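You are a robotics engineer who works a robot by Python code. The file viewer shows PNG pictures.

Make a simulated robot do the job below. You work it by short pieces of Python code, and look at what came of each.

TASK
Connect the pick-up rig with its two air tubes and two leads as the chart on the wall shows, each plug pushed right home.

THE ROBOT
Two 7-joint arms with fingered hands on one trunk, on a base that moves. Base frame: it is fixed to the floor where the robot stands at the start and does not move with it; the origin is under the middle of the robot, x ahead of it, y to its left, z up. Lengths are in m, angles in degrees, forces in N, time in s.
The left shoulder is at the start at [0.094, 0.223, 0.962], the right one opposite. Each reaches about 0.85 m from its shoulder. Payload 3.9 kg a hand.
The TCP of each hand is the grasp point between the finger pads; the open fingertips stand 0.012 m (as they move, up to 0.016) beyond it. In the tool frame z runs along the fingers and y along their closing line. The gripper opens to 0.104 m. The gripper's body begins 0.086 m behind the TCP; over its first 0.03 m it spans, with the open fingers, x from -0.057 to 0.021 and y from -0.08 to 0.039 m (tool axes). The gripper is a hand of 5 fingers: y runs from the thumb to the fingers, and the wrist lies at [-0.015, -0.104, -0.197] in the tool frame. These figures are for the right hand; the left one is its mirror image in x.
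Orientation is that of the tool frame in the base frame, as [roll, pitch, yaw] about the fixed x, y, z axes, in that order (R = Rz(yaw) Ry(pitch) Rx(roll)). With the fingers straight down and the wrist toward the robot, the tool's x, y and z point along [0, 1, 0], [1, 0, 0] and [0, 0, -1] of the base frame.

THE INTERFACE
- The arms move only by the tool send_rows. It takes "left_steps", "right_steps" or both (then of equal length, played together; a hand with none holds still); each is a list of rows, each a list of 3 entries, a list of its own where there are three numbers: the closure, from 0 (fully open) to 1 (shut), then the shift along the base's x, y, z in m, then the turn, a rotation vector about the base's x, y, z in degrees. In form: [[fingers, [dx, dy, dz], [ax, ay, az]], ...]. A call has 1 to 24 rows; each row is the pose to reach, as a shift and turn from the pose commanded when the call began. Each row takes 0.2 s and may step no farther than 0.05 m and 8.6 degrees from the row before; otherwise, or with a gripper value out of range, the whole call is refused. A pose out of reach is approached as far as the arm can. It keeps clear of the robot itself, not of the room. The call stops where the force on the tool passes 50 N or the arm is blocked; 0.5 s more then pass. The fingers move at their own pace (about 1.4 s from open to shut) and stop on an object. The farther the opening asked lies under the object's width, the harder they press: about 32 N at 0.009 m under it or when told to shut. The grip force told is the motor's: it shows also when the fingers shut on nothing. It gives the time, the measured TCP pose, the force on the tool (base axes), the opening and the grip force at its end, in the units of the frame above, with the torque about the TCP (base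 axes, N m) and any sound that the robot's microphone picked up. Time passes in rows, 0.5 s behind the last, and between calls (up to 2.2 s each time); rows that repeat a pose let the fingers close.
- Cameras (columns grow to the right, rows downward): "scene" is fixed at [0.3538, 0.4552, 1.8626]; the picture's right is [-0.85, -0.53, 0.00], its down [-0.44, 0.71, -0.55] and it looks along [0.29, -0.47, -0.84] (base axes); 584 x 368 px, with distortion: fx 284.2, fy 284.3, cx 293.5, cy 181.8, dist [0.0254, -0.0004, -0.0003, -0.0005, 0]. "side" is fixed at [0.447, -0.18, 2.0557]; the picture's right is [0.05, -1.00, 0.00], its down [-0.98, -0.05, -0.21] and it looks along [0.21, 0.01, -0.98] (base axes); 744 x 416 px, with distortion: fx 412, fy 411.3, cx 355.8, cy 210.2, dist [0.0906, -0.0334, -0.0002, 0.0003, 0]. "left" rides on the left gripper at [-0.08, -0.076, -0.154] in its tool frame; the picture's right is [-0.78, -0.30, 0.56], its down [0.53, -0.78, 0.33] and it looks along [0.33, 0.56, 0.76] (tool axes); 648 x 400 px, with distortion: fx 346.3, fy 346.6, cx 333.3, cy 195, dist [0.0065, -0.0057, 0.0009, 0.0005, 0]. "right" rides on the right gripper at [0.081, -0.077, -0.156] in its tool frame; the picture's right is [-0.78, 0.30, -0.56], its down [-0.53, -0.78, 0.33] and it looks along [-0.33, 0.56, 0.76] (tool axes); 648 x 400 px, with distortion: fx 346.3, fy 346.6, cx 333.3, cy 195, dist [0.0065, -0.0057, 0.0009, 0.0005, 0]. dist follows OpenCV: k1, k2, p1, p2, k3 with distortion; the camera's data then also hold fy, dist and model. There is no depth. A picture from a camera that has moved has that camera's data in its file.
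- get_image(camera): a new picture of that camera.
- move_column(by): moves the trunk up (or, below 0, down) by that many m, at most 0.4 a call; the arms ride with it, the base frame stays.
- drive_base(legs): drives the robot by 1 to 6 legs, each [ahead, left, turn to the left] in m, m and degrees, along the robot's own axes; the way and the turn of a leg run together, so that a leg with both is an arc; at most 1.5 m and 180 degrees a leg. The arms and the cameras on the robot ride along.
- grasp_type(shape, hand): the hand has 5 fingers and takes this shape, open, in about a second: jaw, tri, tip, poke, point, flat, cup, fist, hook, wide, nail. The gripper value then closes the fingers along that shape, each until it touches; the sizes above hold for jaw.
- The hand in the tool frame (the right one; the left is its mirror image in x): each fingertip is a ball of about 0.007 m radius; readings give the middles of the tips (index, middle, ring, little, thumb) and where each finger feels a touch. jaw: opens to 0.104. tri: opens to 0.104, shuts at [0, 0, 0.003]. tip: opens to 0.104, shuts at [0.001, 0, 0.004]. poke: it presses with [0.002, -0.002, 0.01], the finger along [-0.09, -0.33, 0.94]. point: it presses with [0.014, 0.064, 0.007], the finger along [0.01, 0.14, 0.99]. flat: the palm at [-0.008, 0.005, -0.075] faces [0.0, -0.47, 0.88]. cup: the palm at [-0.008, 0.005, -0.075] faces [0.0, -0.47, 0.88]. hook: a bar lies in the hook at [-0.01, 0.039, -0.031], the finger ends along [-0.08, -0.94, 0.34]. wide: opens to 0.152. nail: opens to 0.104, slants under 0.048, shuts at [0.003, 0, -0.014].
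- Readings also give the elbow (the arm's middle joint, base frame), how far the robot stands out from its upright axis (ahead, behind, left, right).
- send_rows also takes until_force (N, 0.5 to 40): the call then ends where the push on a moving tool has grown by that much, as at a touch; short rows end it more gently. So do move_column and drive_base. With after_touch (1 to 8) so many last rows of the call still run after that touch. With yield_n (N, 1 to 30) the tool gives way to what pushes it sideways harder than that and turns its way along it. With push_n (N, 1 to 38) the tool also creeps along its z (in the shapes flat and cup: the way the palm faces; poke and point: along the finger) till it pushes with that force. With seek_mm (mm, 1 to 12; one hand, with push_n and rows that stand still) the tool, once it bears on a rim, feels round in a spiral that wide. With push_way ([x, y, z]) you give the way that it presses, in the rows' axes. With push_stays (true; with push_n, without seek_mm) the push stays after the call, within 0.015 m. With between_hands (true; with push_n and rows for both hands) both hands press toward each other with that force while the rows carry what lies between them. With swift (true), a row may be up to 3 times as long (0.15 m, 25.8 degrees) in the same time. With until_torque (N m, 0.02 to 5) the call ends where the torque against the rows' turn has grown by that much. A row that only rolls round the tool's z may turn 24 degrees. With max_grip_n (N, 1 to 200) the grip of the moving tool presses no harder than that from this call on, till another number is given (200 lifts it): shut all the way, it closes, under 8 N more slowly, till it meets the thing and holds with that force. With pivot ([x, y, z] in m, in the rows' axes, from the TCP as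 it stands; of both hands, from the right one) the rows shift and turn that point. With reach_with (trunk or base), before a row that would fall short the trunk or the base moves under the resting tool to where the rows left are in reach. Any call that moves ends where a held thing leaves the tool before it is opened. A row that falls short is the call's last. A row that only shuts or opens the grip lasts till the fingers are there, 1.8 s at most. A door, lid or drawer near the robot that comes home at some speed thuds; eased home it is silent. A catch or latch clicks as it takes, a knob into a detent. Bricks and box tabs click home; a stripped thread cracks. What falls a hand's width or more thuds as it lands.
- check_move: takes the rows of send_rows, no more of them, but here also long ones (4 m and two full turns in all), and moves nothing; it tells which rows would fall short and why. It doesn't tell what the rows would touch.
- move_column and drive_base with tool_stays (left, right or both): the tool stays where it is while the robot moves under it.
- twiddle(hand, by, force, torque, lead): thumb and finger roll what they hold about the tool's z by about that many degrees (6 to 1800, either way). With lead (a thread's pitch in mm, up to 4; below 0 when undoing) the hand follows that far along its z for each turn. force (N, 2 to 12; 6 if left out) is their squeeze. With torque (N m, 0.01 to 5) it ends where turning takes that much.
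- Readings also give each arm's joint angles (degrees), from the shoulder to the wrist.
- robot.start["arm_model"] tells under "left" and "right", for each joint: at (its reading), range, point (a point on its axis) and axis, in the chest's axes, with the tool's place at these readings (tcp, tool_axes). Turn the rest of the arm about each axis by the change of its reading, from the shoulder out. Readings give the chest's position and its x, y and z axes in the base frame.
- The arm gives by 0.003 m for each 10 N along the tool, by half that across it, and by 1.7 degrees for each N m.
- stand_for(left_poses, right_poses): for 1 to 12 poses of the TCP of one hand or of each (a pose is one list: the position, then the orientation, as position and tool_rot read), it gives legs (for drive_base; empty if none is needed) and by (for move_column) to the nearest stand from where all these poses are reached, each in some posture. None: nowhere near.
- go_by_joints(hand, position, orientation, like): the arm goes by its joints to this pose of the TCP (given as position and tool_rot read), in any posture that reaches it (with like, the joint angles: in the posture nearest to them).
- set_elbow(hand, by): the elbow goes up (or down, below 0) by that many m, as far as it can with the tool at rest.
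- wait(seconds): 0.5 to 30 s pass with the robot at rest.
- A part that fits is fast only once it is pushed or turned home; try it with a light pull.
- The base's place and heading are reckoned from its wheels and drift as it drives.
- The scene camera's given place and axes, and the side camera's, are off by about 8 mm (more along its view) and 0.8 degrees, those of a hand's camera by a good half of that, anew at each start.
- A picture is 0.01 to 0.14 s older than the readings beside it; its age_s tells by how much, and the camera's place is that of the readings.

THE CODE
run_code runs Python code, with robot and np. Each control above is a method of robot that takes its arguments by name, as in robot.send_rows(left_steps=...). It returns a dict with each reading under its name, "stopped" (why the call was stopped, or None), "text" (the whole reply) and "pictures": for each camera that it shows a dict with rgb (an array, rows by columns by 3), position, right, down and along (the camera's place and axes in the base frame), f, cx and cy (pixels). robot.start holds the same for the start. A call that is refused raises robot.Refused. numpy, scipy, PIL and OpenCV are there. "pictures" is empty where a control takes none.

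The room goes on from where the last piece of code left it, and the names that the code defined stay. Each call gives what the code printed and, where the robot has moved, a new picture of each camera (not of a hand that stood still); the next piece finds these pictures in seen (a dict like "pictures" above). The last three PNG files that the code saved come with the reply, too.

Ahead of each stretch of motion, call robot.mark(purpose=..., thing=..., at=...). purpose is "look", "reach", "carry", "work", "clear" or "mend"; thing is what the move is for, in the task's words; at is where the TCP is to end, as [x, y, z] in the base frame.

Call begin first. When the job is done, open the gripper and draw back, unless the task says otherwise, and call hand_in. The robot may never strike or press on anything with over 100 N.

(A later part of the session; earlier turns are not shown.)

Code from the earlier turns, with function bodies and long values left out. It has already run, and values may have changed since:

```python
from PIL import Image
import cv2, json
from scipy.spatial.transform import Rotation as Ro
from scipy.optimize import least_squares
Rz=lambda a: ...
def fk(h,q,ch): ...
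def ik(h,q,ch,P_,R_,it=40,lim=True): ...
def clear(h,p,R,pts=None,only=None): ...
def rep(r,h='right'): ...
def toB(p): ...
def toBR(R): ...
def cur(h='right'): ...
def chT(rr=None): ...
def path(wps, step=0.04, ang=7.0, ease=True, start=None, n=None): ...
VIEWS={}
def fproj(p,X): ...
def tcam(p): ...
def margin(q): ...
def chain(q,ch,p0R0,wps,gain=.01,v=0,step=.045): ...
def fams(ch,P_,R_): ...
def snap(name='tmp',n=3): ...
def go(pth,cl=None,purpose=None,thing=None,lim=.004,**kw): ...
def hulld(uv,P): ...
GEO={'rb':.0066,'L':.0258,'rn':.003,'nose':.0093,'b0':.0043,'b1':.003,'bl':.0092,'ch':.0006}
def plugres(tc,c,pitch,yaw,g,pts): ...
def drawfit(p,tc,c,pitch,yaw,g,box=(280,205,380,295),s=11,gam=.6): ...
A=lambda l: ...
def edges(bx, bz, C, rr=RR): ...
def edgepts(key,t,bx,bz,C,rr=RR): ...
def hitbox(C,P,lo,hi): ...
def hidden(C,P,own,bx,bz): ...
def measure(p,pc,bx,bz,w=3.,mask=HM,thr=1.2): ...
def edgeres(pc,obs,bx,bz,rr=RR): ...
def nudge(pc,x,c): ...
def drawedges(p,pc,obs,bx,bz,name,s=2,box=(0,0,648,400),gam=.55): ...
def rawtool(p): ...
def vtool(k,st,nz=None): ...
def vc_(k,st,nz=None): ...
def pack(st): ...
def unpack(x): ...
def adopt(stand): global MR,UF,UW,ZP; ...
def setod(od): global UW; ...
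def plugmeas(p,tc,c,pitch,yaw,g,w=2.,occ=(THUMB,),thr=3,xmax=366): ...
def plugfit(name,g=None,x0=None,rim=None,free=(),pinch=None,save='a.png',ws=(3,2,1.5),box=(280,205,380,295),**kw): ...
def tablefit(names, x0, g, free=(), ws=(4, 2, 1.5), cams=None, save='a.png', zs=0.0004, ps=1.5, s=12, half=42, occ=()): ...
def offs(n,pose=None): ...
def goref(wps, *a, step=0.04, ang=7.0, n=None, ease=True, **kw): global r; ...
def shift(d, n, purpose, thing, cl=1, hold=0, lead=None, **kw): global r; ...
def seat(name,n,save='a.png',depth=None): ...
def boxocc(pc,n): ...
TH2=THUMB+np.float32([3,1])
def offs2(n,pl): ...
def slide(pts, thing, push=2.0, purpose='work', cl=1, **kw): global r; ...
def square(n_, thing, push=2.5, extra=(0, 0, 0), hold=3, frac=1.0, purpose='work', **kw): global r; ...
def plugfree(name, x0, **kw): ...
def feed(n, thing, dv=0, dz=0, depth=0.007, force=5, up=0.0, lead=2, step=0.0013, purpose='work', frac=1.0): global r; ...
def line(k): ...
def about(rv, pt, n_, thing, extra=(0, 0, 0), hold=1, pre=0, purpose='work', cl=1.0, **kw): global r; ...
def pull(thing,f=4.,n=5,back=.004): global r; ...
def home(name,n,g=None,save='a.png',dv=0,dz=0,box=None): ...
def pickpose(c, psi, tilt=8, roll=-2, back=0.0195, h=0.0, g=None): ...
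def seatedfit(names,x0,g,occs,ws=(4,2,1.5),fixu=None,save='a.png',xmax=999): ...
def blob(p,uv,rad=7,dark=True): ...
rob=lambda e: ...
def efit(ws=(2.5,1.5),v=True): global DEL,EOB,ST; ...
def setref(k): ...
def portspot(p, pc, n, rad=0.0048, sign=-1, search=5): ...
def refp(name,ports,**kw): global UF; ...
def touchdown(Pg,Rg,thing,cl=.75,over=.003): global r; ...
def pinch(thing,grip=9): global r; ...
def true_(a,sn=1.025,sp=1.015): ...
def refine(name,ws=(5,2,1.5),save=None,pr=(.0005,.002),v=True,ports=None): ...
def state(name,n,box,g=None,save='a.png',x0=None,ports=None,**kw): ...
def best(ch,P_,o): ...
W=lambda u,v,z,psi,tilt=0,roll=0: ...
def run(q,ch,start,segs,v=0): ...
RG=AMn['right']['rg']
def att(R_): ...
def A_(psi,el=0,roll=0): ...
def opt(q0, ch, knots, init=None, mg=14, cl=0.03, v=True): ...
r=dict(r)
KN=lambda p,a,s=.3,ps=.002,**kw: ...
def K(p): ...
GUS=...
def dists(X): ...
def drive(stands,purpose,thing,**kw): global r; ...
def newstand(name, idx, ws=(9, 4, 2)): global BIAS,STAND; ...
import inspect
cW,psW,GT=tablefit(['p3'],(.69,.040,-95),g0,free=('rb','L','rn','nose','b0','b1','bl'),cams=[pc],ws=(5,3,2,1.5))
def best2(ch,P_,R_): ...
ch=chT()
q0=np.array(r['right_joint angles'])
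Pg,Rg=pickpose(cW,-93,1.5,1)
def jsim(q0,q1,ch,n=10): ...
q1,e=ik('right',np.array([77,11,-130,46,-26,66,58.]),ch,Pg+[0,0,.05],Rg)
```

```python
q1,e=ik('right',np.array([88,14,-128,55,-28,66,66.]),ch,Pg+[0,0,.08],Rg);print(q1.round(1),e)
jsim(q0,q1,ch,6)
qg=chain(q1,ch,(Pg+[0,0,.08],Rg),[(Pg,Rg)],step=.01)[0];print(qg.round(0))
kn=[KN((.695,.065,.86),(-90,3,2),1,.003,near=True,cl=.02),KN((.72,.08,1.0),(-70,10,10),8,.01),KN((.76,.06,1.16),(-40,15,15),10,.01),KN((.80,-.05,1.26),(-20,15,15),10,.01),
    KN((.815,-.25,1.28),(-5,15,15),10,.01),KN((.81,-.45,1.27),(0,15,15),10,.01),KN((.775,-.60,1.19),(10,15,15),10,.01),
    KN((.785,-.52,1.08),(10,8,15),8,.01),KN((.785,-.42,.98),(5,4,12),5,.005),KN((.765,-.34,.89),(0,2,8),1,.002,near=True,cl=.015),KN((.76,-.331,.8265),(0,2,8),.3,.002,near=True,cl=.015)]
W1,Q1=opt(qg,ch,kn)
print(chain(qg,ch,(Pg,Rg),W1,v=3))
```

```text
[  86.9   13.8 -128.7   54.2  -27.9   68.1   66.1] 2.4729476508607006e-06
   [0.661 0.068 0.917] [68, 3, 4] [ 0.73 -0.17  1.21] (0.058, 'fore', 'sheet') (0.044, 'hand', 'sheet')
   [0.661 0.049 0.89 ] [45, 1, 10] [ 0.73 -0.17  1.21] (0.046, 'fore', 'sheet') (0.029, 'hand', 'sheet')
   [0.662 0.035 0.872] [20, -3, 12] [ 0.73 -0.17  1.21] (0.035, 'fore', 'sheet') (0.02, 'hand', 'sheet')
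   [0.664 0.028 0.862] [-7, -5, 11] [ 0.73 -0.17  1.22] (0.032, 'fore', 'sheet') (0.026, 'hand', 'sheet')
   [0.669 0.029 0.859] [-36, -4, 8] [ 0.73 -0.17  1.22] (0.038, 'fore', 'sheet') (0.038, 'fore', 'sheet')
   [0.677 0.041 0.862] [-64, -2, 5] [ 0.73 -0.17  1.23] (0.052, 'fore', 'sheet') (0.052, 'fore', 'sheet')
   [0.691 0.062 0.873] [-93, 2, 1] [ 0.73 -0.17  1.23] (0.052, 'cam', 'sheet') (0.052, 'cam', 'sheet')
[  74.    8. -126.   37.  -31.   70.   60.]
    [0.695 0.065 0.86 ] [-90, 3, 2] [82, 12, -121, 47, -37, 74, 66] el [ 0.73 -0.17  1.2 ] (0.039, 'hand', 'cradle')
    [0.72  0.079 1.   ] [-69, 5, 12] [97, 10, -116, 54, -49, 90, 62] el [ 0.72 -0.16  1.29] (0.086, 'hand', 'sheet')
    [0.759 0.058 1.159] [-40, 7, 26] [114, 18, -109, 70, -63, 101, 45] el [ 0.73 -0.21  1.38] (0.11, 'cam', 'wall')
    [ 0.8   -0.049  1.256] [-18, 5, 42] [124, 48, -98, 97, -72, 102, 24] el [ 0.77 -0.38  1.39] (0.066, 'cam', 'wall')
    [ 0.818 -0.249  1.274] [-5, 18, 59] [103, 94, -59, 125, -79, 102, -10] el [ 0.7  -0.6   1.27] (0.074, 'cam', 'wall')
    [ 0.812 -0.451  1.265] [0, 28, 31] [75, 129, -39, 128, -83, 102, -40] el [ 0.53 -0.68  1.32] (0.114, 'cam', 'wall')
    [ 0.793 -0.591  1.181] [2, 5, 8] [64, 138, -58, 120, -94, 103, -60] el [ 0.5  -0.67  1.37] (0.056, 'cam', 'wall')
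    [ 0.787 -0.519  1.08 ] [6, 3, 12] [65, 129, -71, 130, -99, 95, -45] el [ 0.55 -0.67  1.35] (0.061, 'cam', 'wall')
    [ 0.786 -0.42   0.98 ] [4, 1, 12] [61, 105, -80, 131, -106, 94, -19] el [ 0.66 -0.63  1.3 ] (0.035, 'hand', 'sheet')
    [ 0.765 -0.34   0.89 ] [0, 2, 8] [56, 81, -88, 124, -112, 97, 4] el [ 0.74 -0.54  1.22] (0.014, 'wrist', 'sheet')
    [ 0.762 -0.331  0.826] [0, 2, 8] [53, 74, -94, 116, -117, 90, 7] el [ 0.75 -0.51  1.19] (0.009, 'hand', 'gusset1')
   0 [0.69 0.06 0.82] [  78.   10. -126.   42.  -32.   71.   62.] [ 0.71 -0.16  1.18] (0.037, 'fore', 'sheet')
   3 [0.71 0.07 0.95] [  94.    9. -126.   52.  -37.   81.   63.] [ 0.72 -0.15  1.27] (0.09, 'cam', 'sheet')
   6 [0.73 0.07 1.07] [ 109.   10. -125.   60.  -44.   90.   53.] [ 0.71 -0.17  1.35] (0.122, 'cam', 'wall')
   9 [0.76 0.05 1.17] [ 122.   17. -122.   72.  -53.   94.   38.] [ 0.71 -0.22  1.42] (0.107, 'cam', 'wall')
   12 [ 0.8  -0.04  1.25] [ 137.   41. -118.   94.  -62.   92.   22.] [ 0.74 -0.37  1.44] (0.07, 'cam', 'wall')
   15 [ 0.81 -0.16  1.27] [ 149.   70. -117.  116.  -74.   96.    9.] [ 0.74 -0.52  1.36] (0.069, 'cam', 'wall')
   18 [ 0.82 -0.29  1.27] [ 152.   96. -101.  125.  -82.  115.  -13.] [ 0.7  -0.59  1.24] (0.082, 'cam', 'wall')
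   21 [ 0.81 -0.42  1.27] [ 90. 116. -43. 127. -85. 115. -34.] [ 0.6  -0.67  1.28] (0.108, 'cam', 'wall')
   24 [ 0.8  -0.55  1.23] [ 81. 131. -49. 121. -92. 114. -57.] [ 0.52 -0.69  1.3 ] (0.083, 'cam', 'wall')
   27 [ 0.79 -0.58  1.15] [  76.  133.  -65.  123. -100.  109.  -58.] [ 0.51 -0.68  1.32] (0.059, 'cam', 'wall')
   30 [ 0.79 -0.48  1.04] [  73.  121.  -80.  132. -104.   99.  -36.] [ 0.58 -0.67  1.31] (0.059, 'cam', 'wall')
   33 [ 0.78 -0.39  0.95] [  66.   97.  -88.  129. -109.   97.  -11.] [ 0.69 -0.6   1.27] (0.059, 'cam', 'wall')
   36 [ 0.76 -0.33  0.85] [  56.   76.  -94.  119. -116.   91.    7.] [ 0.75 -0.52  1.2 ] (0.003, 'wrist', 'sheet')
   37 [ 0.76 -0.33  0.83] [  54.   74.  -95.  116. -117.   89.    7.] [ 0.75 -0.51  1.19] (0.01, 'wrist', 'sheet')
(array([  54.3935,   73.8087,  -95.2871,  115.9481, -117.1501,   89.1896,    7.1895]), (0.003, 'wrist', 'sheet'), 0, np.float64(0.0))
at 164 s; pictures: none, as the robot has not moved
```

```python
print(GUS)
def trial(kn,qs,start,v=3,mg=20):
    W_,Q_=opt(qs,ch,kn,mg=mg);res_=chain(qs,ch,start,W_,v=v);print(res_[0].round(0),res_[1:]);return W_
kn=[KN((.695,.065,.86),(-90,3,2),1,.003,near=True,cl=.02),KN((.72,.08,1.0),(-70,10,10),10,.01),KN((.76,.06,1.14),(-45,20,20),15,.01),KN((.79,-.04,1.21),(-25,25,25),25,.006),
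    KN((.795,-.18,1.215),(-15,25,30),25,.004),KN((.795,-.32,1.215),(-10,25,25),25,.004),KN((.79,-.46,1.215),(0,25,15),25,.004),KN((.765,-.59,1.19),(5,20,10),20,.006),
    KN((.78,-.52,1.08),(8,8,12),8,.01),KN((.785,-.42,.98),(5,2,12),5,.005),KN((.772,-.345,.89),(0,1.5,12),1,.002,near=True,cl=.015),KN((.764,-.331,.8265),(0,1.5,10),.3,.002,near=True,cl=.015)]
W1=trial(kn,qg,(Pg,Rg),v=2)
```

```text
[(array([ 0.7165, -0.1314,  0.803 ]), array([ 0.657 , -0.1314,  1.    ])), (array([ 0.721 , -0.3832,  0.803 ]), array([ 0.666 , -0.3832,  1.015 ]))]
    [0.695 0.065 0.86 ] [-90, 3, 2] [81, 12, -119, 47, -39, 75, 67] el [ 0.73 -0.17  1.2 ] (0.039, 'hand', 'cradle')
    [0.72  0.079 1.   ] [-70, 3, 14] [96, 13, -113, 58, -53, 88, 65] el [ 0.73 -0.17  1.29] (0.085, 'hand', 'sheet')
    [0.759 0.059 1.139] [-49, 4, 31] [111, 23, -105, 76, -68, 95, 57] el [ 0.75 -0.23  1.36] (0.102, 'hand', 'sheet')
    [ 0.79 -0.04  1.21] [-43, -5, 42] [115, 50, -93, 100, -72, 95, 52] el [ 0.78 -0.38  1.35] (0.086, 'cam', 'wall')
    [ 0.795 -0.18   1.215] [-52, -18, 46] [108, 80, -77, 118, -67, 95, 54] el [ 0.75 -0.53  1.29] (0.088, 'cam', 'wall')
    [ 0.795 -0.32   1.215] [-99, -29, 24] [94, 105, -62, 117, -53, 96, 74] el [ 0.65 -0.64  1.26] (0.103, 'wrist', 'wall')
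    [ 0.791 -0.46   1.215] [166, 29, -14] [71, 128, -70, 92, -22, 88, 132] el [ 0.55 -0.68  1.33] (0.051, 'wrist', 'wall')
    [ 0.771 -0.59   1.184] [145, 30, 19] [46, 132, -72, 79, -29, 97, 124] el [ 0.56 -0.65  1.41] (0.044, 'wrist', 'wall')
    [ 0.785 -0.515  1.077] [-23, 5, 4] [36, 125, -56, 125, -86, 95, -11] el [ 0.61 -0.62  1.41] (0.042, 'cam', 'wall')
    [ 0.787 -0.42   0.979] [1, -4, 10] [36, 104, -59, 126, -98, 93, -19] el [ 0.68 -0.61  1.32] (0.036, 'cam', 'wall')
    [ 0.772 -0.345  0.89 ] [0, 1, 12] [35, 84, -65, 124, -113, 93, 0] el [ 0.73 -0.56  1.22] (0.023, 'wrist', 'sheet')
    [ 0.765 -0.331  0.826] [0, 1, 10] [33, 75, -70, 116, -120, 92, 3] el [ 0.74 -0.53  1.18] (0.009, 'hand', 'gusset1')
   0 [0.69 0.06 0.82] [  78.   10. -126.   42.  -32.   71.   62.] [ 0.71 -0.16  1.18] (0.037, 'fore', 'sheet')
   2 [0.7  0.07 0.9 ] [  90.   11. -126.   53.  -35.   75.   65.] [ 0.73 -0.16  1.24] (0.063, 'cam', 'sheet')
   4 [0.72 0.08 0.99] [ 100.   10. -126.   57.  -40.   82.   61.] [ 0.72 -0.16  1.31] (0.118, 'cam', 'sheet')
   6 [0.74 0.07 1.07] [ 112.   13. -125.   67.  -46.   84.   57.] [ 0.72 -0.18  1.37] (0.13, 'cam', 'wall')
   8 [0.76 0.06 1.14] [ 122.   18. -125.   77.  -53.   84.   50.] [ 0.72 -0.23  1.42] (0.122, 'cam', 'wall')
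   10 [ 0.78 -0.01  1.2 ] [ 132.   36. -123.   93.  -56.   81.   46.] [ 0.74 -0.33  1.44] (0.094, 'cam', 'wall')
   12 [ 0.79 -0.09  1.21] [ 141.   56. -124.  108.  -60.   81.   48.] [ 0.75 -0.45  1.4 ] (0.085, 'cam', 'wall')
   14 [ 0.79 -0.18  1.21] [ 149.   78. -123.  118.  -63.   88.   51.] [ 0.74 -0.54  1.33] (0.087, 'cam', 'wall')
   16 [ 0.79 -0.24  1.21] [ 153.   90. -119.  119.  -62.   97.   61.] [ 0.72 -0.58  1.27] (0.102, 'cam', 'wall')
   18 [ 0.79 -0.29  1.21] [ 153.   99. -113.  118.  -61.  105.   72.] [ 0.7  -0.59  1.23] (0.109, 'wrist', 'wall')
   20 [ 0.79 -0.32  1.21] [ 152.  104. -107.  116.  -59.  108.   84.] [ 0.69 -0.6   1.2 ] (0.101, 'wrist', 'wall')
   22 [ 0.79 -0.35  1.21] [ 148.  106. -103.  112.  -57.  110.   94.] [ 0.68 -0.61  1.2 ] (0.083, 'wrist', 'wall')
   24 [ 0.79 -0.36  1.21] [ 144.  107. -100.  108.  -54.  111.  105.] [ 0.67 -0.61  1.19] (0.068, 'wrist', 'wall')
   26 [ 0.79 -0.38  1.21] [140. 109. -96. 104. -53. 110. 116.] [ 0.66 -0.62  1.19] (0.055, 'wrist', 'wall')
   28 [ 0.79 -0.39  1.21] [136. 111. -93. 101. -51. 108. 126.] [ 0.65 -0.63  1.19] (0.047, 'wrist', 'wall')
   30 [ 0.79 -0.41  1.21] [132. 113. -90.  99. -50. 107. 137.] [ 0.64 -0.64  1.19] (0.043, 'wrist', 'wall')
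   32 [ 0.79 -0.43  1.21] [127. 116. -87.  96. -49. 106. 147.] [ 0.62 -0.65  1.19] (0.043, 'wrist', 'wall')
   34 [ 0.79 -0.45  1.21] [122. 119. -83.  92. -48. 105. 156.] [ 0.6  -0.66  1.19] (0.049, 'wrist', 'wall')
   36 [ 0.78 -0.52  1.21] [111. 120. -75.  85. -52. 114. 156.] [ 0.59 -0.67  1.21] (0.049, 'wrist', 'wall')
   38 [ 0.77 -0.59  1.19] [ 84. 124. -69.  78. -53. 114. 144.] [ 0.56 -0.68  1.28] (0.046, 'wrist', 'wall')
   40 [ 0.77 -0.59  1.17] [ 82. 129. -71.  83. -54. 106. 153.] [ 0.53 -0.68  1.29] (0.067, 'wrist', 'wall')
   42 [ 0.77 -0.59  1.16] [ 79. 134. -72.  89. -55.  96. 165.] [ 0.5  -0.69  1.3 ] (0.094, 'wrist', 'wall')
   44 [ 0.77 -0.59  1.16] [ 63. 143. -75.  96. -47.  77. 171.] [ 0.48 -0.67  1.38] (0.119, 'wrist', 'wall')
   46 [ 0.77 -0.58  1.15] [ 43. 147. -80.  99. -32.  59. 172.] [ 0.49 -0.63  1.46] (0.124, 'wrist', 'wall')
   48 [ 0.78 -0.58  1.15] [ 25. 147. -84. 101. -16.  46. 172.] [ 0.53 -0.58  1.5 ] (0.099, 'cam', 'wall')
   50 [ 0.78 -0.57  1.14] [ 10. 147. -87. 104.   1.  36. 172.] [ 0.58 -0.53  1.52] (0.078, 'cam', 'wall')
   52 [ 0.78 -0.56  1.13] [ -2. 147. -87. 109.  18.  27. 172.] [ 0.62 -0.49  1.52] (0.067, 'cam', 'wall')
   54 [ 0.78 -0.56  1.12] [-10. 147. -85. 117.  35.  14. 172.] [ 0.64 -0.47  1.52] (0.07, 'cam', 'wall')
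   56 [ 0.78 -0.55  1.11] [ 46. 144. -65. 129.  91. -74. 121.] [ 0.5  -0.64  1.44] (0.075, 'cam', 'wall')
   58 [ 0.78 -0.53  1.1 ] [ 38. 138. -60. 129.  92. -80. 142.] [ 0.54 -0.62  1.45] (0.06, 'cam', 'wall')
   60 [ 0.78 -0.52  1.08] [ 31. 131. -55. 127.  95. -86. 161.] [ 0.59 -0.61  1.44] (0.046, 'cam', 'wall')
   62 [ 0.79 -0.49  1.05] [ 27. 124. -52. 126.  94. -87. 164.] [ 0.63 -0.61  1.42] (0.039, 'cam', 'wall')
   64 [ 0.79 -0.43  0.99] [ 21. 109. -47. 126.  85. -87. 163.] [ 0.68 -0.6   1.35] (0.036, 'cam', 'wall')
   66 [ 0.78 -0.36  0.92] [ 122.   92. -147.  125.   72.  -96.  172.] [ 0.71 -0.58  1.24] (0.052, 'cam', 'wall')
   68 [ 0.77 -0.33  0.85] [  -5.   63.  -20.  119.   49. -109.  171.] [ 0.68 -0.56  1.11] (-0.018, 'elbow', 'sheet')
   69 [ 0.76 -0.33  0.83] [  -4.   61.  -22.  116.   46. -109.  170.] [ 0.68 -0.55  1.09] (-0.031, 'elbow', 'sheet')
[  -4.   61.  -22.  116.   46. -109.  170.] ((-0.031, 'elbow', 'sheet'), 0, np.float64(0.097))
at 164 s; pictures: none, as the robot has not moved
```

```python
S_=np.array
def mk(z=1.215):
  return [KN((.695,.065,.86),(-90,3,2),1,.003,near=True,cl=.02),KN((.72,.08,1.0),(-65,10,15),8,.01),KN((.76,.06,1.14),(-35,15,35),S_([5,8,12]),.01),KN((.79,-.04,z-.005),(-15,18,55),S_([4,6,12]),.006),
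    KN((.795,-.18,z),(-8,22,65),S_([3,6,12]),.004),KN((.795,-.32,z),(-5,30,55),S_([3,6,12]),.004),KN((.79,-.46,z),(0,35,30),S_([3,6,12]),.004),KN((.762,-.59,1.19),(0,25,10),S_([3,6,10]),.004),
    KN((.78,-.52,1.08),(3,8,12),S_([3,4,8]),.01),KN((.785,-.42,.98),(3,2,14),3,.005),KN((.774,-.345,.89),(0,1.5,12),1,.002,near=True,cl=.015),KN((.764,-.331,.8265),(0,1.5,10),.3,.002,near=True,cl=.015)]
W1=trial(mk(),qg,(Pg,Rg),v=2,mg=16)
```

```text
[0.695 0.065 0.86 ] [-90, 3, 2] [80, 13, -116, 47, -42, 75, 68] el [ 0.73 -0.17  1.19] (0.039, 'hand', 'cradle')
    [0.72  0.078 1.   ] [-64, 5, 18] [95, 13, -109, 61, -61, 90, 65] el [ 0.73 -0.17  1.28] (0.08, 'hand', 'sheet')
    [0.76  0.059 1.14 ] [-34, 11, 37] [108, 25, -100, 85, -81, 98, 50] el [ 0.76 -0.23  1.35] (0.1, 'hand', 'sheet')
    [ 0.79 -0.04  1.21] [-15, 16, 50] [111, 52, -88, 114, -91, 99, 30] el [ 0.79 -0.39  1.34] (0.098, 'elbow', 'wall')
    [ 0.796 -0.18   1.215] [-7, 14, 54] [107, 82, -75, 129, -85, 99, 9] el [ 0.74 -0.54  1.28] (0.09, 'cam', 'wall')
    [ 0.797 -0.32   1.216] [-3, 15, 54] [99, 111, -62, 131, -76, 99, -21] el [ 0.63 -0.65  1.25] (0.084, 'cam', 'wall')
    [ 0.792 -0.459  1.216] [1, 22, 37] [87, 133, -53, 130, -82, 100, -46] el [ 0.51 -0.69  1.28] (0.112, 'cam', 'wall')
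    [ 0.769 -0.587  1.187] [-2, 10, 4] [64, 142, -57, 128, -96, 105, -50] el [ 0.48 -0.67  1.38] (0.091, 'cam', 'wall')
    [ 0.788 -0.521  1.081] [2, 4, 13] [64, 130, -71, 129, -97, 94, -42] el [ 0.54 -0.67  1.35] (0.059, 'cam', 'wall')
    [ 0.787 -0.42   0.98 ] [3, 0, 14] [57, 107, -78, 129, -103, 91, -20] el [ 0.66 -0.63  1.3 ] (0.037, 'hand', 'sheet')
    [ 0.774 -0.345  0.89 ] [0, 1, 12] [52, 85, -83, 124, -113, 91, 0] el [ 0.73 -0.56  1.23] (0.025, 'wrist', 'sheet')
    [ 0.765 -0.331  0.826] [0, 1, 10] [47, 75, -86, 116, -118, 89, 5] el [ 0.75 -0.52  1.19] (0.009, 'hand', 'gusset1')
   0 [0.69 0.06 0.82] [  77.   10. -126.   42.  -32.   71.   62.] [ 0.71 -0.16  1.18] (0.037, 'fore', 'sheet')
   2 [0.7  0.07 0.89] [  88.   11. -126.   52.  -35.   74.   65.] [ 0.73 -0.16  1.24] (0.061, 'cam', 'sheet')
   4 [0.71 0.08 0.95] [  97.   10. -127.   57.  -40.   79.   62.] [ 0.72 -0.16  1.29] (0.093, 'cam', 'sheet')
   6 [0.72 0.08 1.01] [ 105.    9. -127.   63.  -46.   82.   58.] [ 0.71 -0.16  1.33] (0.141, 'cam', 'wall')
   8 [0.74 0.07 1.07] [ 114.   12. -127.   72.  -52.   82.   53.] [ 0.71 -0.18  1.38] (0.14, 'cam', 'wall')
   10 [0.75 0.06 1.12] [ 122.   16. -126.   81.  -59.   81.   47.] [ 0.71 -0.21  1.42] (0.138, 'cam', 'wall')
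   12 [0.77 0.04 1.17] [ 129.   24. -126.   93.  -66.   79.   40.] [ 0.72 -0.27  1.44] (0.129, 'cam', 'wall')
   14 [ 0.79 -0.02  1.21] [ 139.   40. -126.  109.  -75.   77.   30.] [ 0.74 -0.37  1.45] (0.113, 'cam', 'wall')
   16 [ 0.79 -0.09  1.21] [ 147.   58. -128.  121.  -80.   80.   21.] [ 0.74 -0.47  1.41] (0.101, 'cam', 'wall')
   18 [ 0.8  -0.18  1.22] [ 155.   80. -127.  129.  -82.   91.    8.] [ 0.73 -0.56  1.32] (0.09, 'cam', 'wall')
   20 [ 0.8  -0.26  1.22] [ 161.   99. -120.  132.  -83.  109.   -4.] [ 0.71 -0.59  1.23] (0.087, 'cam', 'wall')
   22 [ 0.8  -0.34  1.22] [134. 109. -87. 131. -81. 115. -20.] [ 0.65 -0.63  1.2 ] (0.087, 'cam', 'wall')
   24 [ 0.79 -0.42  1.22] [109. 120. -63. 130. -83. 114. -36.] [ 0.58 -0.67  1.22] (0.103, 'cam', 'wall')
   26 [ 0.79 -0.49  1.21] [ 97. 128. -56. 128. -88. 114. -48.] [ 0.53 -0.69  1.25] (0.109, 'cam', 'wall')
   28 [ 0.78 -0.55  1.21] [ 85. 135. -55. 126. -94. 114. -55.] [ 0.5  -0.69  1.29] (0.104, 'cam', 'wall')
   30 [ 0.77 -0.59  1.19] [  75.  137.  -58.  128. -100.  114.  -52.] [ 0.49 -0.69  1.33] (0.092, 'cam', 'wall')
   32 [ 0.78 -0.56  1.13] [  75.  133.  -68.  129. -100.  108.  -48.] [ 0.52 -0.68  1.32] (0.072, 'cam', 'wall')
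   34 [ 0.79 -0.5   1.06] [  73.  124.  -78.  130. -101.  100.  -38.] [ 0.56 -0.67  1.31] (0.057, 'cam', 'wall')
   36 [ 0.79 -0.44  1.  ] [  69.  112.  -84.  130. -103.   96.  -25.] [ 0.63 -0.65  1.3 ] (0.051, 'cam', 'wall')
   38 [ 0.78 -0.39  0.95] [  65.   97.  -88.  128. -107.   93.  -11.] [ 0.69 -0.6   1.27] (0.053, 'cam', 'wall')
   40 [ 0.77 -0.34  0.88] [  59.   84.  -92.  123. -113.   90.    1.] [ 0.74 -0.55  1.23] (0.021, 'wrist', 'sheet')
   42 [ 0.76 -0.33  0.83] [  54.   75.  -95.  116. -117.   87.    6.] [ 0.75 -0.52  1.2 ] (0.012, 'wrist', 'sheet')
[  54.   75.  -95.  116. -117.   87.    6.] ((0.009, 'wrist', 'sheet'), 0, np.float64(0.0))
at 164 s; pictures: none, as the robot has not moved
```

```python
def byj(P_,R_,like,purpose,thing):
    global r
    robot.mark(purpose=purpose,thing=thing,at=[float(k) for k in toB(P_).round(4)]);t0=r['time']
    r=robot.go_by_joints(hand='right',position=[float(k) for k in toB(P_)],orientation=[float(k) for k in Ro.from_matrix(toBR(R_)).as_euler('xyz',degrees=True)],like=[float(k) for k in like]);rep(r)
    print('   took',round(r['time']-t0,1),cur()[0].round(4),att(cur()[1]),[x for x in r['text'].split('\n') if not x.startswith(('left','right','trunk','robot','stands','chest','time'))])
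q1,e=ik('right',np.array([87,14,-130,54,-27,68,66.]),ch,Pg+[0,0,.075],Rg)
byj(Pg+[0,0,.075],Rg,q1,'reach','white tube')
snap('w1',8);GT=dict(GEO,rb=.0066,L=.026,rn=.0035,nose=.0135,b0=.0042,b1=.0034,bl=.0096,ch=.0005)
cW1,psW1,_=tablefit(['w1'],(cW[0],cW[1],-93),GT,ws=(6,3,2,1.5))
```

```text
t 166.2 stopped None | pos [0.6838, 0.1106, 0.8684] T [0.6895 0.0662 0.8684] rot [-179.1, -1.8, -89.3] F [-0.1, -0.6, -0.4] w 0.0288 0.0 q [86.5, 13.9, -127.9, 54.3, -28.8, 68.0, 66.7] el [0.7455, -0.1244, 1.2242] chest [0.295, -0.2176, 1.2575]
   took 2.6 [0.691  0.0629 0.8684] [-93, 2, 1] []
['w1'] front [0.6893 0.0402 0.8066] pitch 0.2 psi -94.3 {} rms 0.70
at 166 s; pictures: scene, right, side, a.png
```

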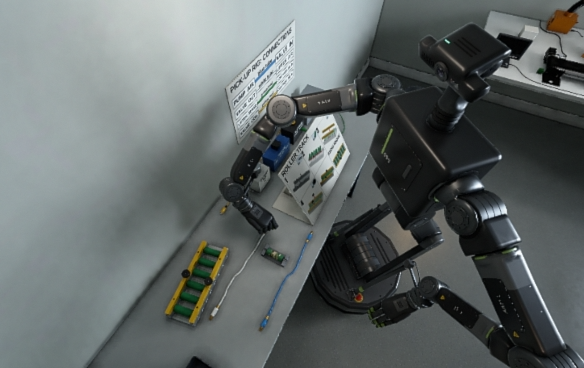

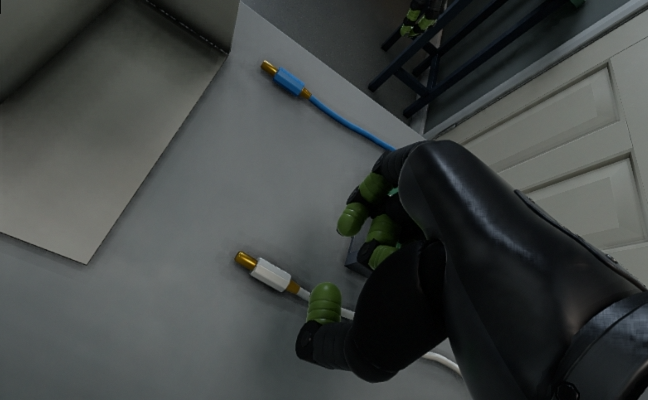

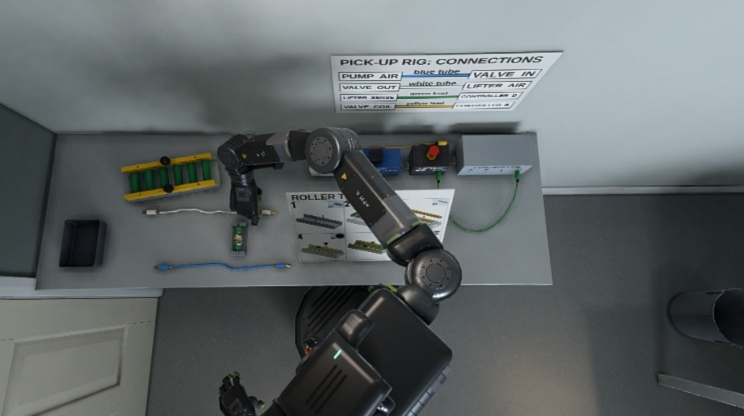

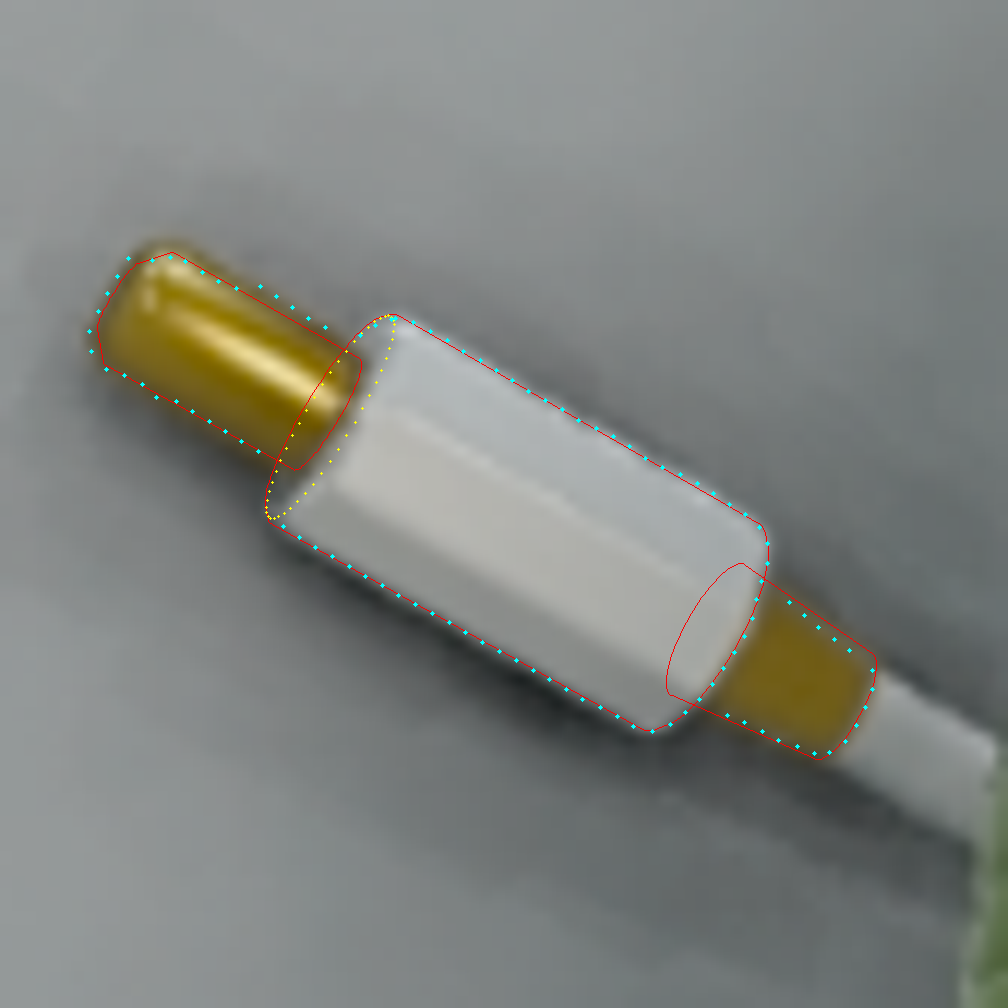

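```python
GT.update(rn=.0038,nose=.014)
Pg,Rg=pickpose((cW+cW1)/2,-94,1.5,0.5)
go(path([(Pg+[0,0,.016],Rg)],step=.025),.75,'reach','white tube')
snap('w2',8)
cW2,psW2,GT2=tablefit(['w1','w2'],(cW1[0],cW1[1],-94),GT,free=('rn','nose','rb'),ws=(3,2,1.5),save=None)
cW2,psW2,_=tablefit(['w2'],(cW1[0],cW1[1],-94),GT2,ws=(3,2,1.5),occ=(TH2,))
```

```text
t 167.4 stopped None | pos [0.6816, 0.1113, 0.8089] T [0.6874 0.067  0.8089] rot [-179.4, -1.3, -90.1] F [0.0, -0.3, -0.7] w 0.0259 0.0 q [76.6, 10.9, -124.0, 43.4, -32.5, 68.5, 62.8] el [0.7315, -0.1178, 1.1729] chest [0.2964, -0.2186, 1.2592]
    right joints allow a turn about the tool's z of : [70.0, -30.0]
   now [0.6889 0.0638 0.8089] aim [0.6908 0.0626 0.8089] elbow [ 0.72 -0.17  1.17] (0.037, 'fore', 'sheet')
['w1', 'w2'] front [0.6919 0.0375 0.8154] pitch -3.9 psi -93.0 {'rn': 0.0036, 'nose': 0.01269, 'rb': 0.00632} rms 3.13
['w2'] front [0.6915 0.0382 0.8143] pitch 0.3 psi -94.8 {} rms 4.33
at 167 s; pictures: scene, right, side, a.png
```

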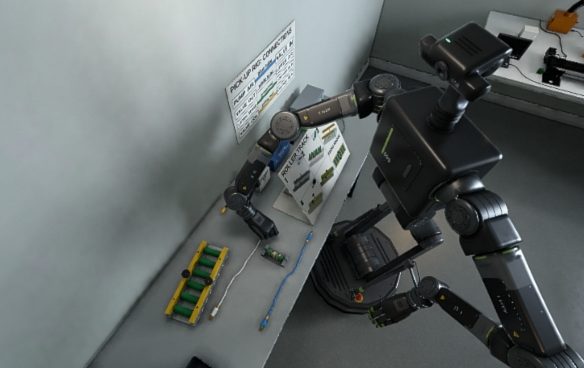

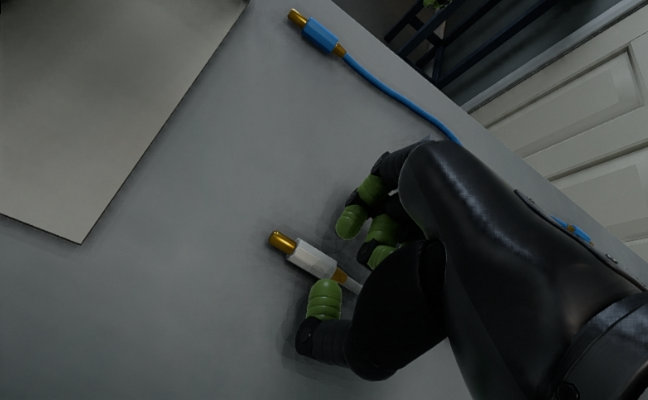

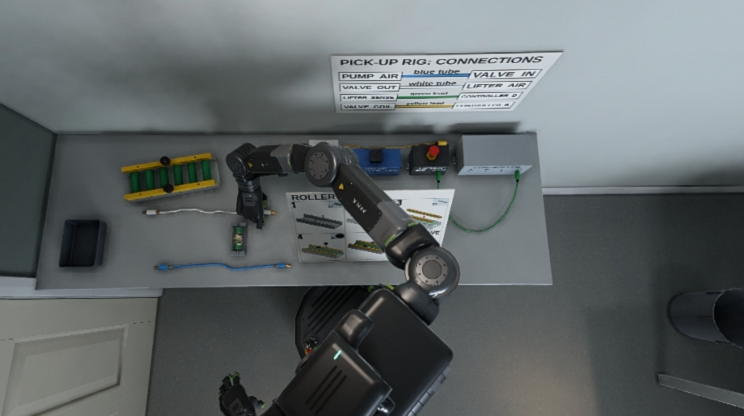

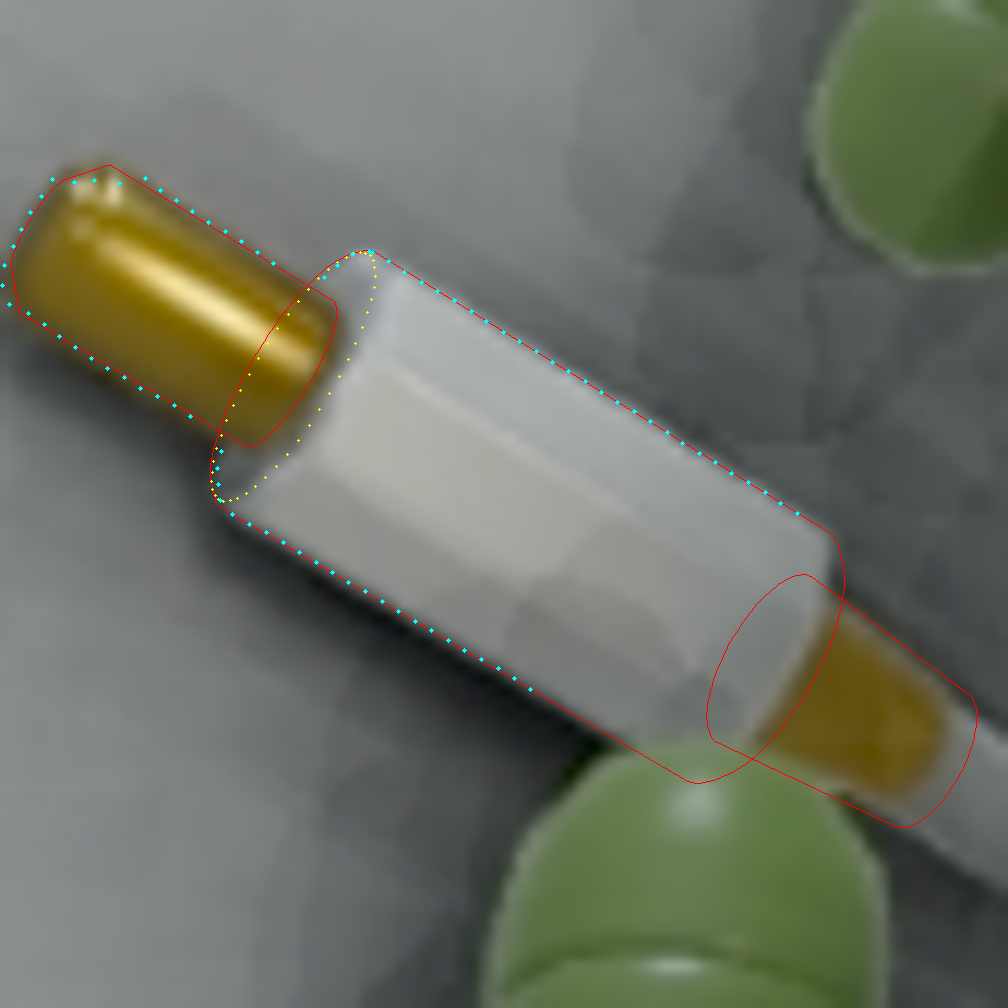

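```python
def enh(p,box,s,lo,hi):
    im=np.clip((p['rgb'].astype(float)-lo)/(hi-lo),0,1)*255
    return np.array(Image.fromarray(im.astype(np.uint8)).crop(box).resize((int((box[2]-box[0])*s),int((box[3]-box[1])*s)),Image.BICUBIC))
snap('w2',24)
Image.fromarray(enh(VIEWS['w2'],(262,222,362,302),12,40,150)).save('a.png')
Image.fromarray(enh(VIEWS['w2'],(280,2,360,66),14,0,120)).save('b.png')
Image.fromarray(enh(VIEWS['w1'],(228,242,308,306),14,60,190)).save('c.png')
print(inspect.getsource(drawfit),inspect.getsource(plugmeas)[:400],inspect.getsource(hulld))
```

```text
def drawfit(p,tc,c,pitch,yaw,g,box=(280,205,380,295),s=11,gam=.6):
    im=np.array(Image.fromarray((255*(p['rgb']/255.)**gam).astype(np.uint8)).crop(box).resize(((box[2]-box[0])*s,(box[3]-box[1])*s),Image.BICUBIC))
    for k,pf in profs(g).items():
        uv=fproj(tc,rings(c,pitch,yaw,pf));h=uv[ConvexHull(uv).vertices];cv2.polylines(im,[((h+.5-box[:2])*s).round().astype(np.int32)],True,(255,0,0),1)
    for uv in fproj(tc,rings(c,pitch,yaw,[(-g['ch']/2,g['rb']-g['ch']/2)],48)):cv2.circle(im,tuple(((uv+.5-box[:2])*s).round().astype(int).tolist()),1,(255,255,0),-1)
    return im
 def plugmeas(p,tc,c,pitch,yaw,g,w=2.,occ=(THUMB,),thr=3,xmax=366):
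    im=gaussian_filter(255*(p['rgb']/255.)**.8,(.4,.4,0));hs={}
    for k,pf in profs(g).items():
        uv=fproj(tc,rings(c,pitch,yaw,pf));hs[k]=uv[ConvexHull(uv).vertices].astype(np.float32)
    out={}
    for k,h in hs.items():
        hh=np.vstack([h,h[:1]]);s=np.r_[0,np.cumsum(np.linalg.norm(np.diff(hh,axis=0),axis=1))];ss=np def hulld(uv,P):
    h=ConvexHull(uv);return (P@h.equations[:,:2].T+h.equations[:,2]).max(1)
at 167 s; pictures: a.png, b.png, c.png
```

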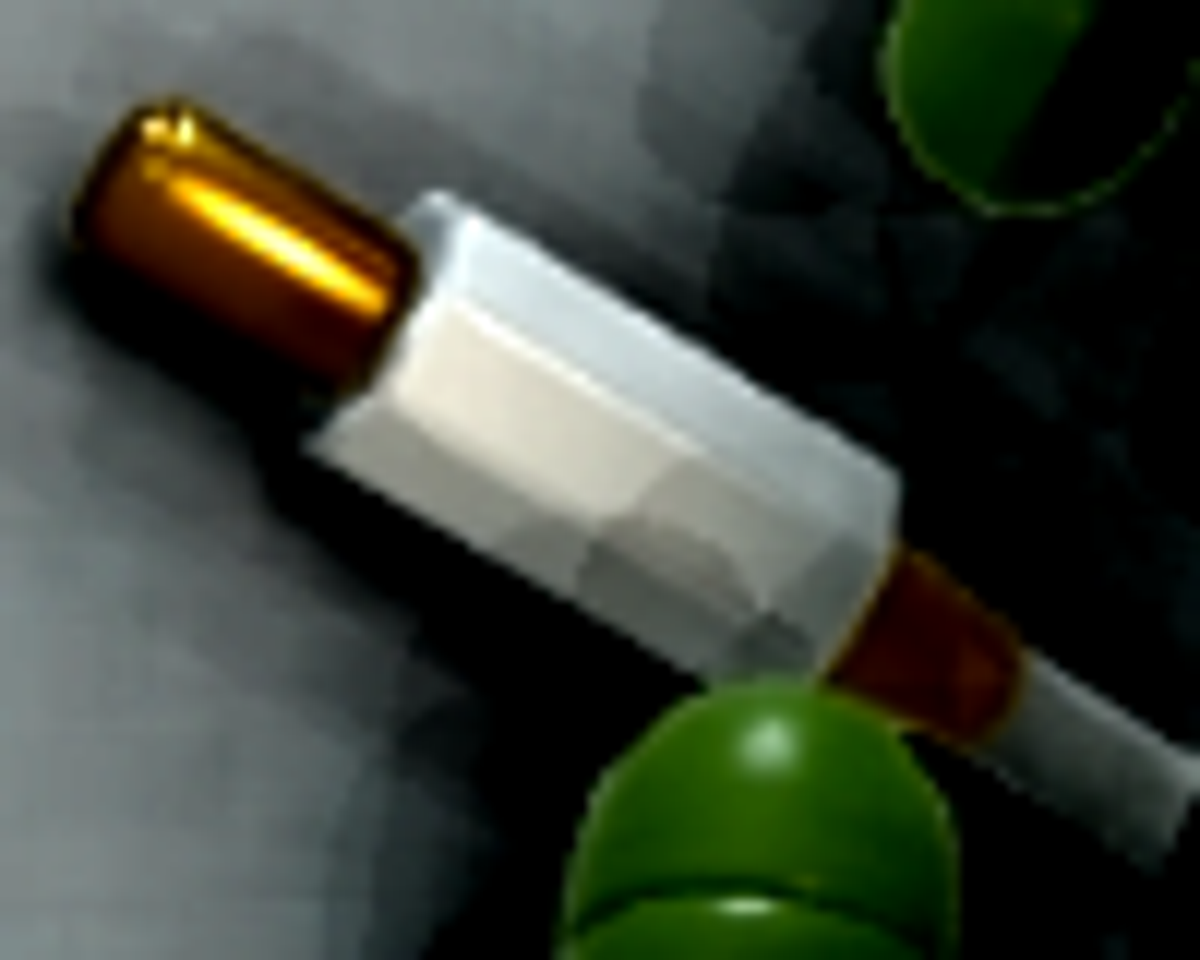

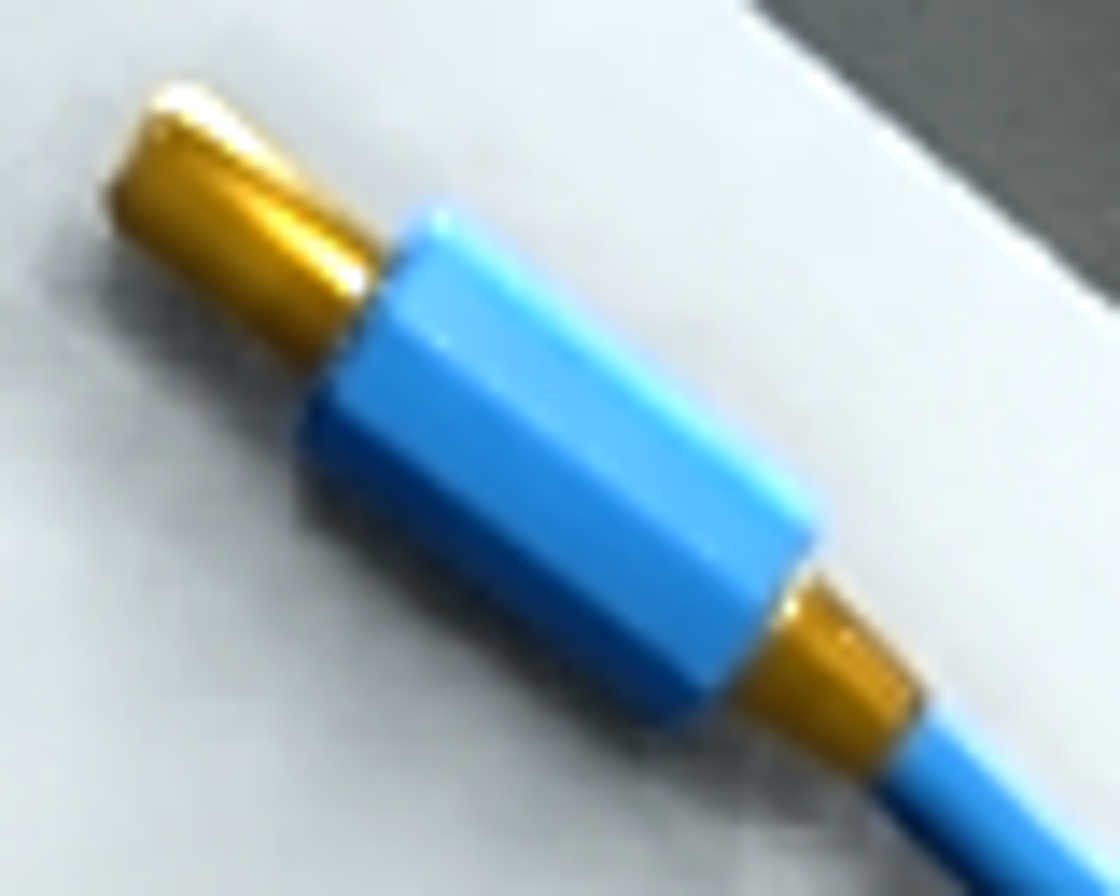

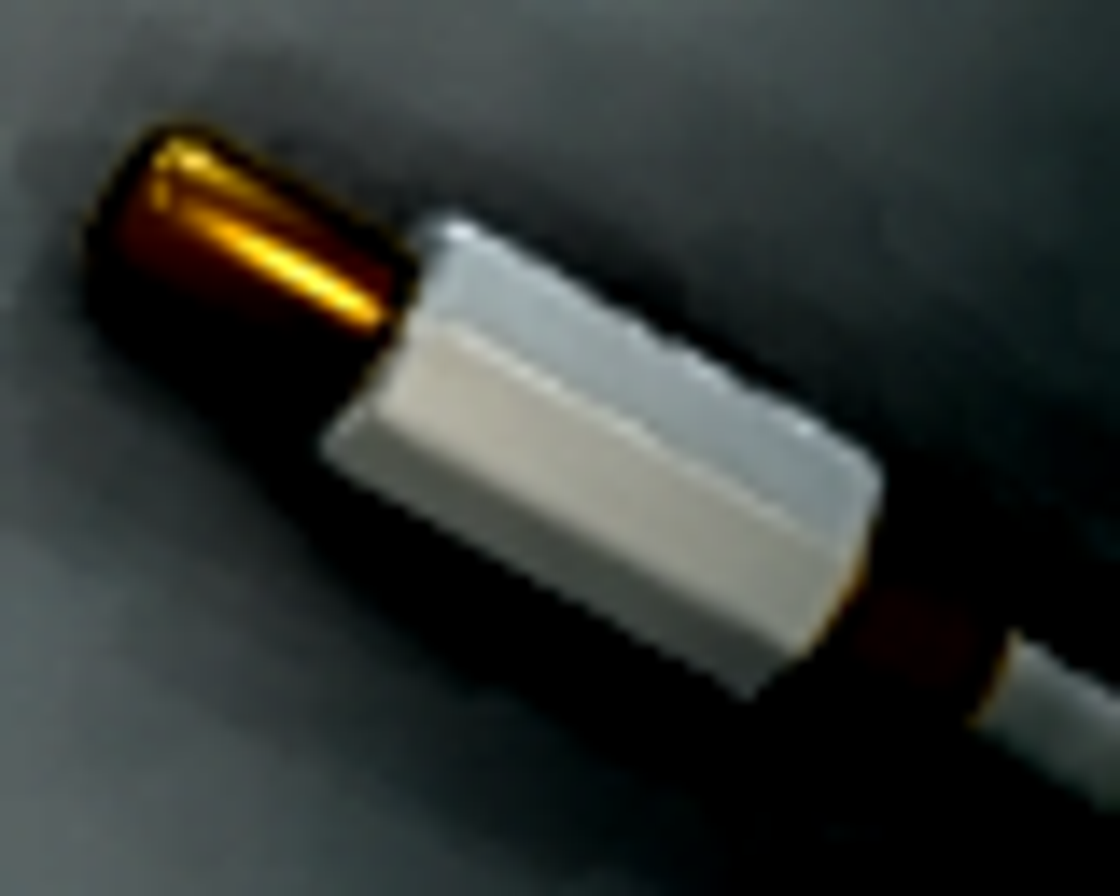

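```python
def tfit(names,x0,g,free=(),ws=(3,2,1.5),cams=None,save='a.png',z=.8064,pitch=0.,s=11,half=48,occ=(),xmax=999):
    g=dict(g);cams=cams or [VIEWS[k].get('pc') or tcam(VIEWS[k]) for k in names];x=np.r_[x0[0],x0[1],x0[2]/1000,[g[k] for k in free]];C_=lambda x:np.r_[x[:2],z]
    for w in ws:
        pts=[plugmeas(VIEWS[k],pc,C_(x),pitch,x[2]*1000,g,w,occ=occ,xmax=xmax) for k,pc in zip(names,cams)]
        def res(x):
            g.update(zip(free,x[3:]));return np.concatenate([plugres(pc,C_(x),pitch,x[2]*1000,g,pt) for pc,pt in zip(cams,pts)])/.5
        s_=least_squares(res,x,loss='cauchy',x_scale=.001);x=s_.x
    print(names,'front',C_(x).round(4),'psi %.1f'%(x[2]*1000),{k:round(float(g[k]),5) for k in free},'rms %.2f'%np.sqrt(np.mean(s_.fun**2)))
    if save:
        a_=Rz(x[2]*1000)@[1,0,0];m=fproj(cams[0],C_(x)-a_*.011)[0].round().astype(int);box=(int(m[0]-half),int(m[1]-half),int(m[0]+half),int(m[1]+half))
        im=drawfit(VIEWS[names[0]],cams[0],C_(x),pitch,x[2]*1000,g,box=box,s=s)
        for uv in np.vstack(list(pts[0].values())):cv2.circle(im,tuple(((uv+.5-box[:2])*s).round().astype(int).tolist()),2,(0,255,255),-1)
        Image.fromarray(im).save(save)
    return C_(x),x[2]*1000,g
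THO=np.array([[305,400],[307,288],[313,280],[322,277],[334,279],[341,288],[343,400]],np.float32)
GT.update(rb=.0068,rn=.0039)
_=tfit(['w1'],(cW1[0],cW1[1],-94),GT,free=('rb','rn','nose','L','b0','b1','bl'),save='b.png')
cW2,psW2,GT2=tfit(['w2'],(cW1[0],cW1[1],-94),GT,free=('rb','rn','nose','L','b0','b1','bl'),occ=(THO,))
```

```text
['w1'] front [0.6892 0.0417 0.8064] psi -94.8 {'rb': 0.00667, 'rn': 0.00375, 'nose': 0.01524, 'L': 0.02467, 'b0': 0.00393, 'b1': 0.00286, 'bl': 0.00995} rms 0.59
['w2'] front [0.6882 0.0414 0.8064] psi -94.7 {'rb': 0.0066, 'rn': 0.00386, 'nose': 0.01386, 'L': 0.02615, 'b0': 0.00446, 'b1': 0.00343, 'bl': 0.00963} rms 0.47
at 167 s; pictures: b.png, a.png
```

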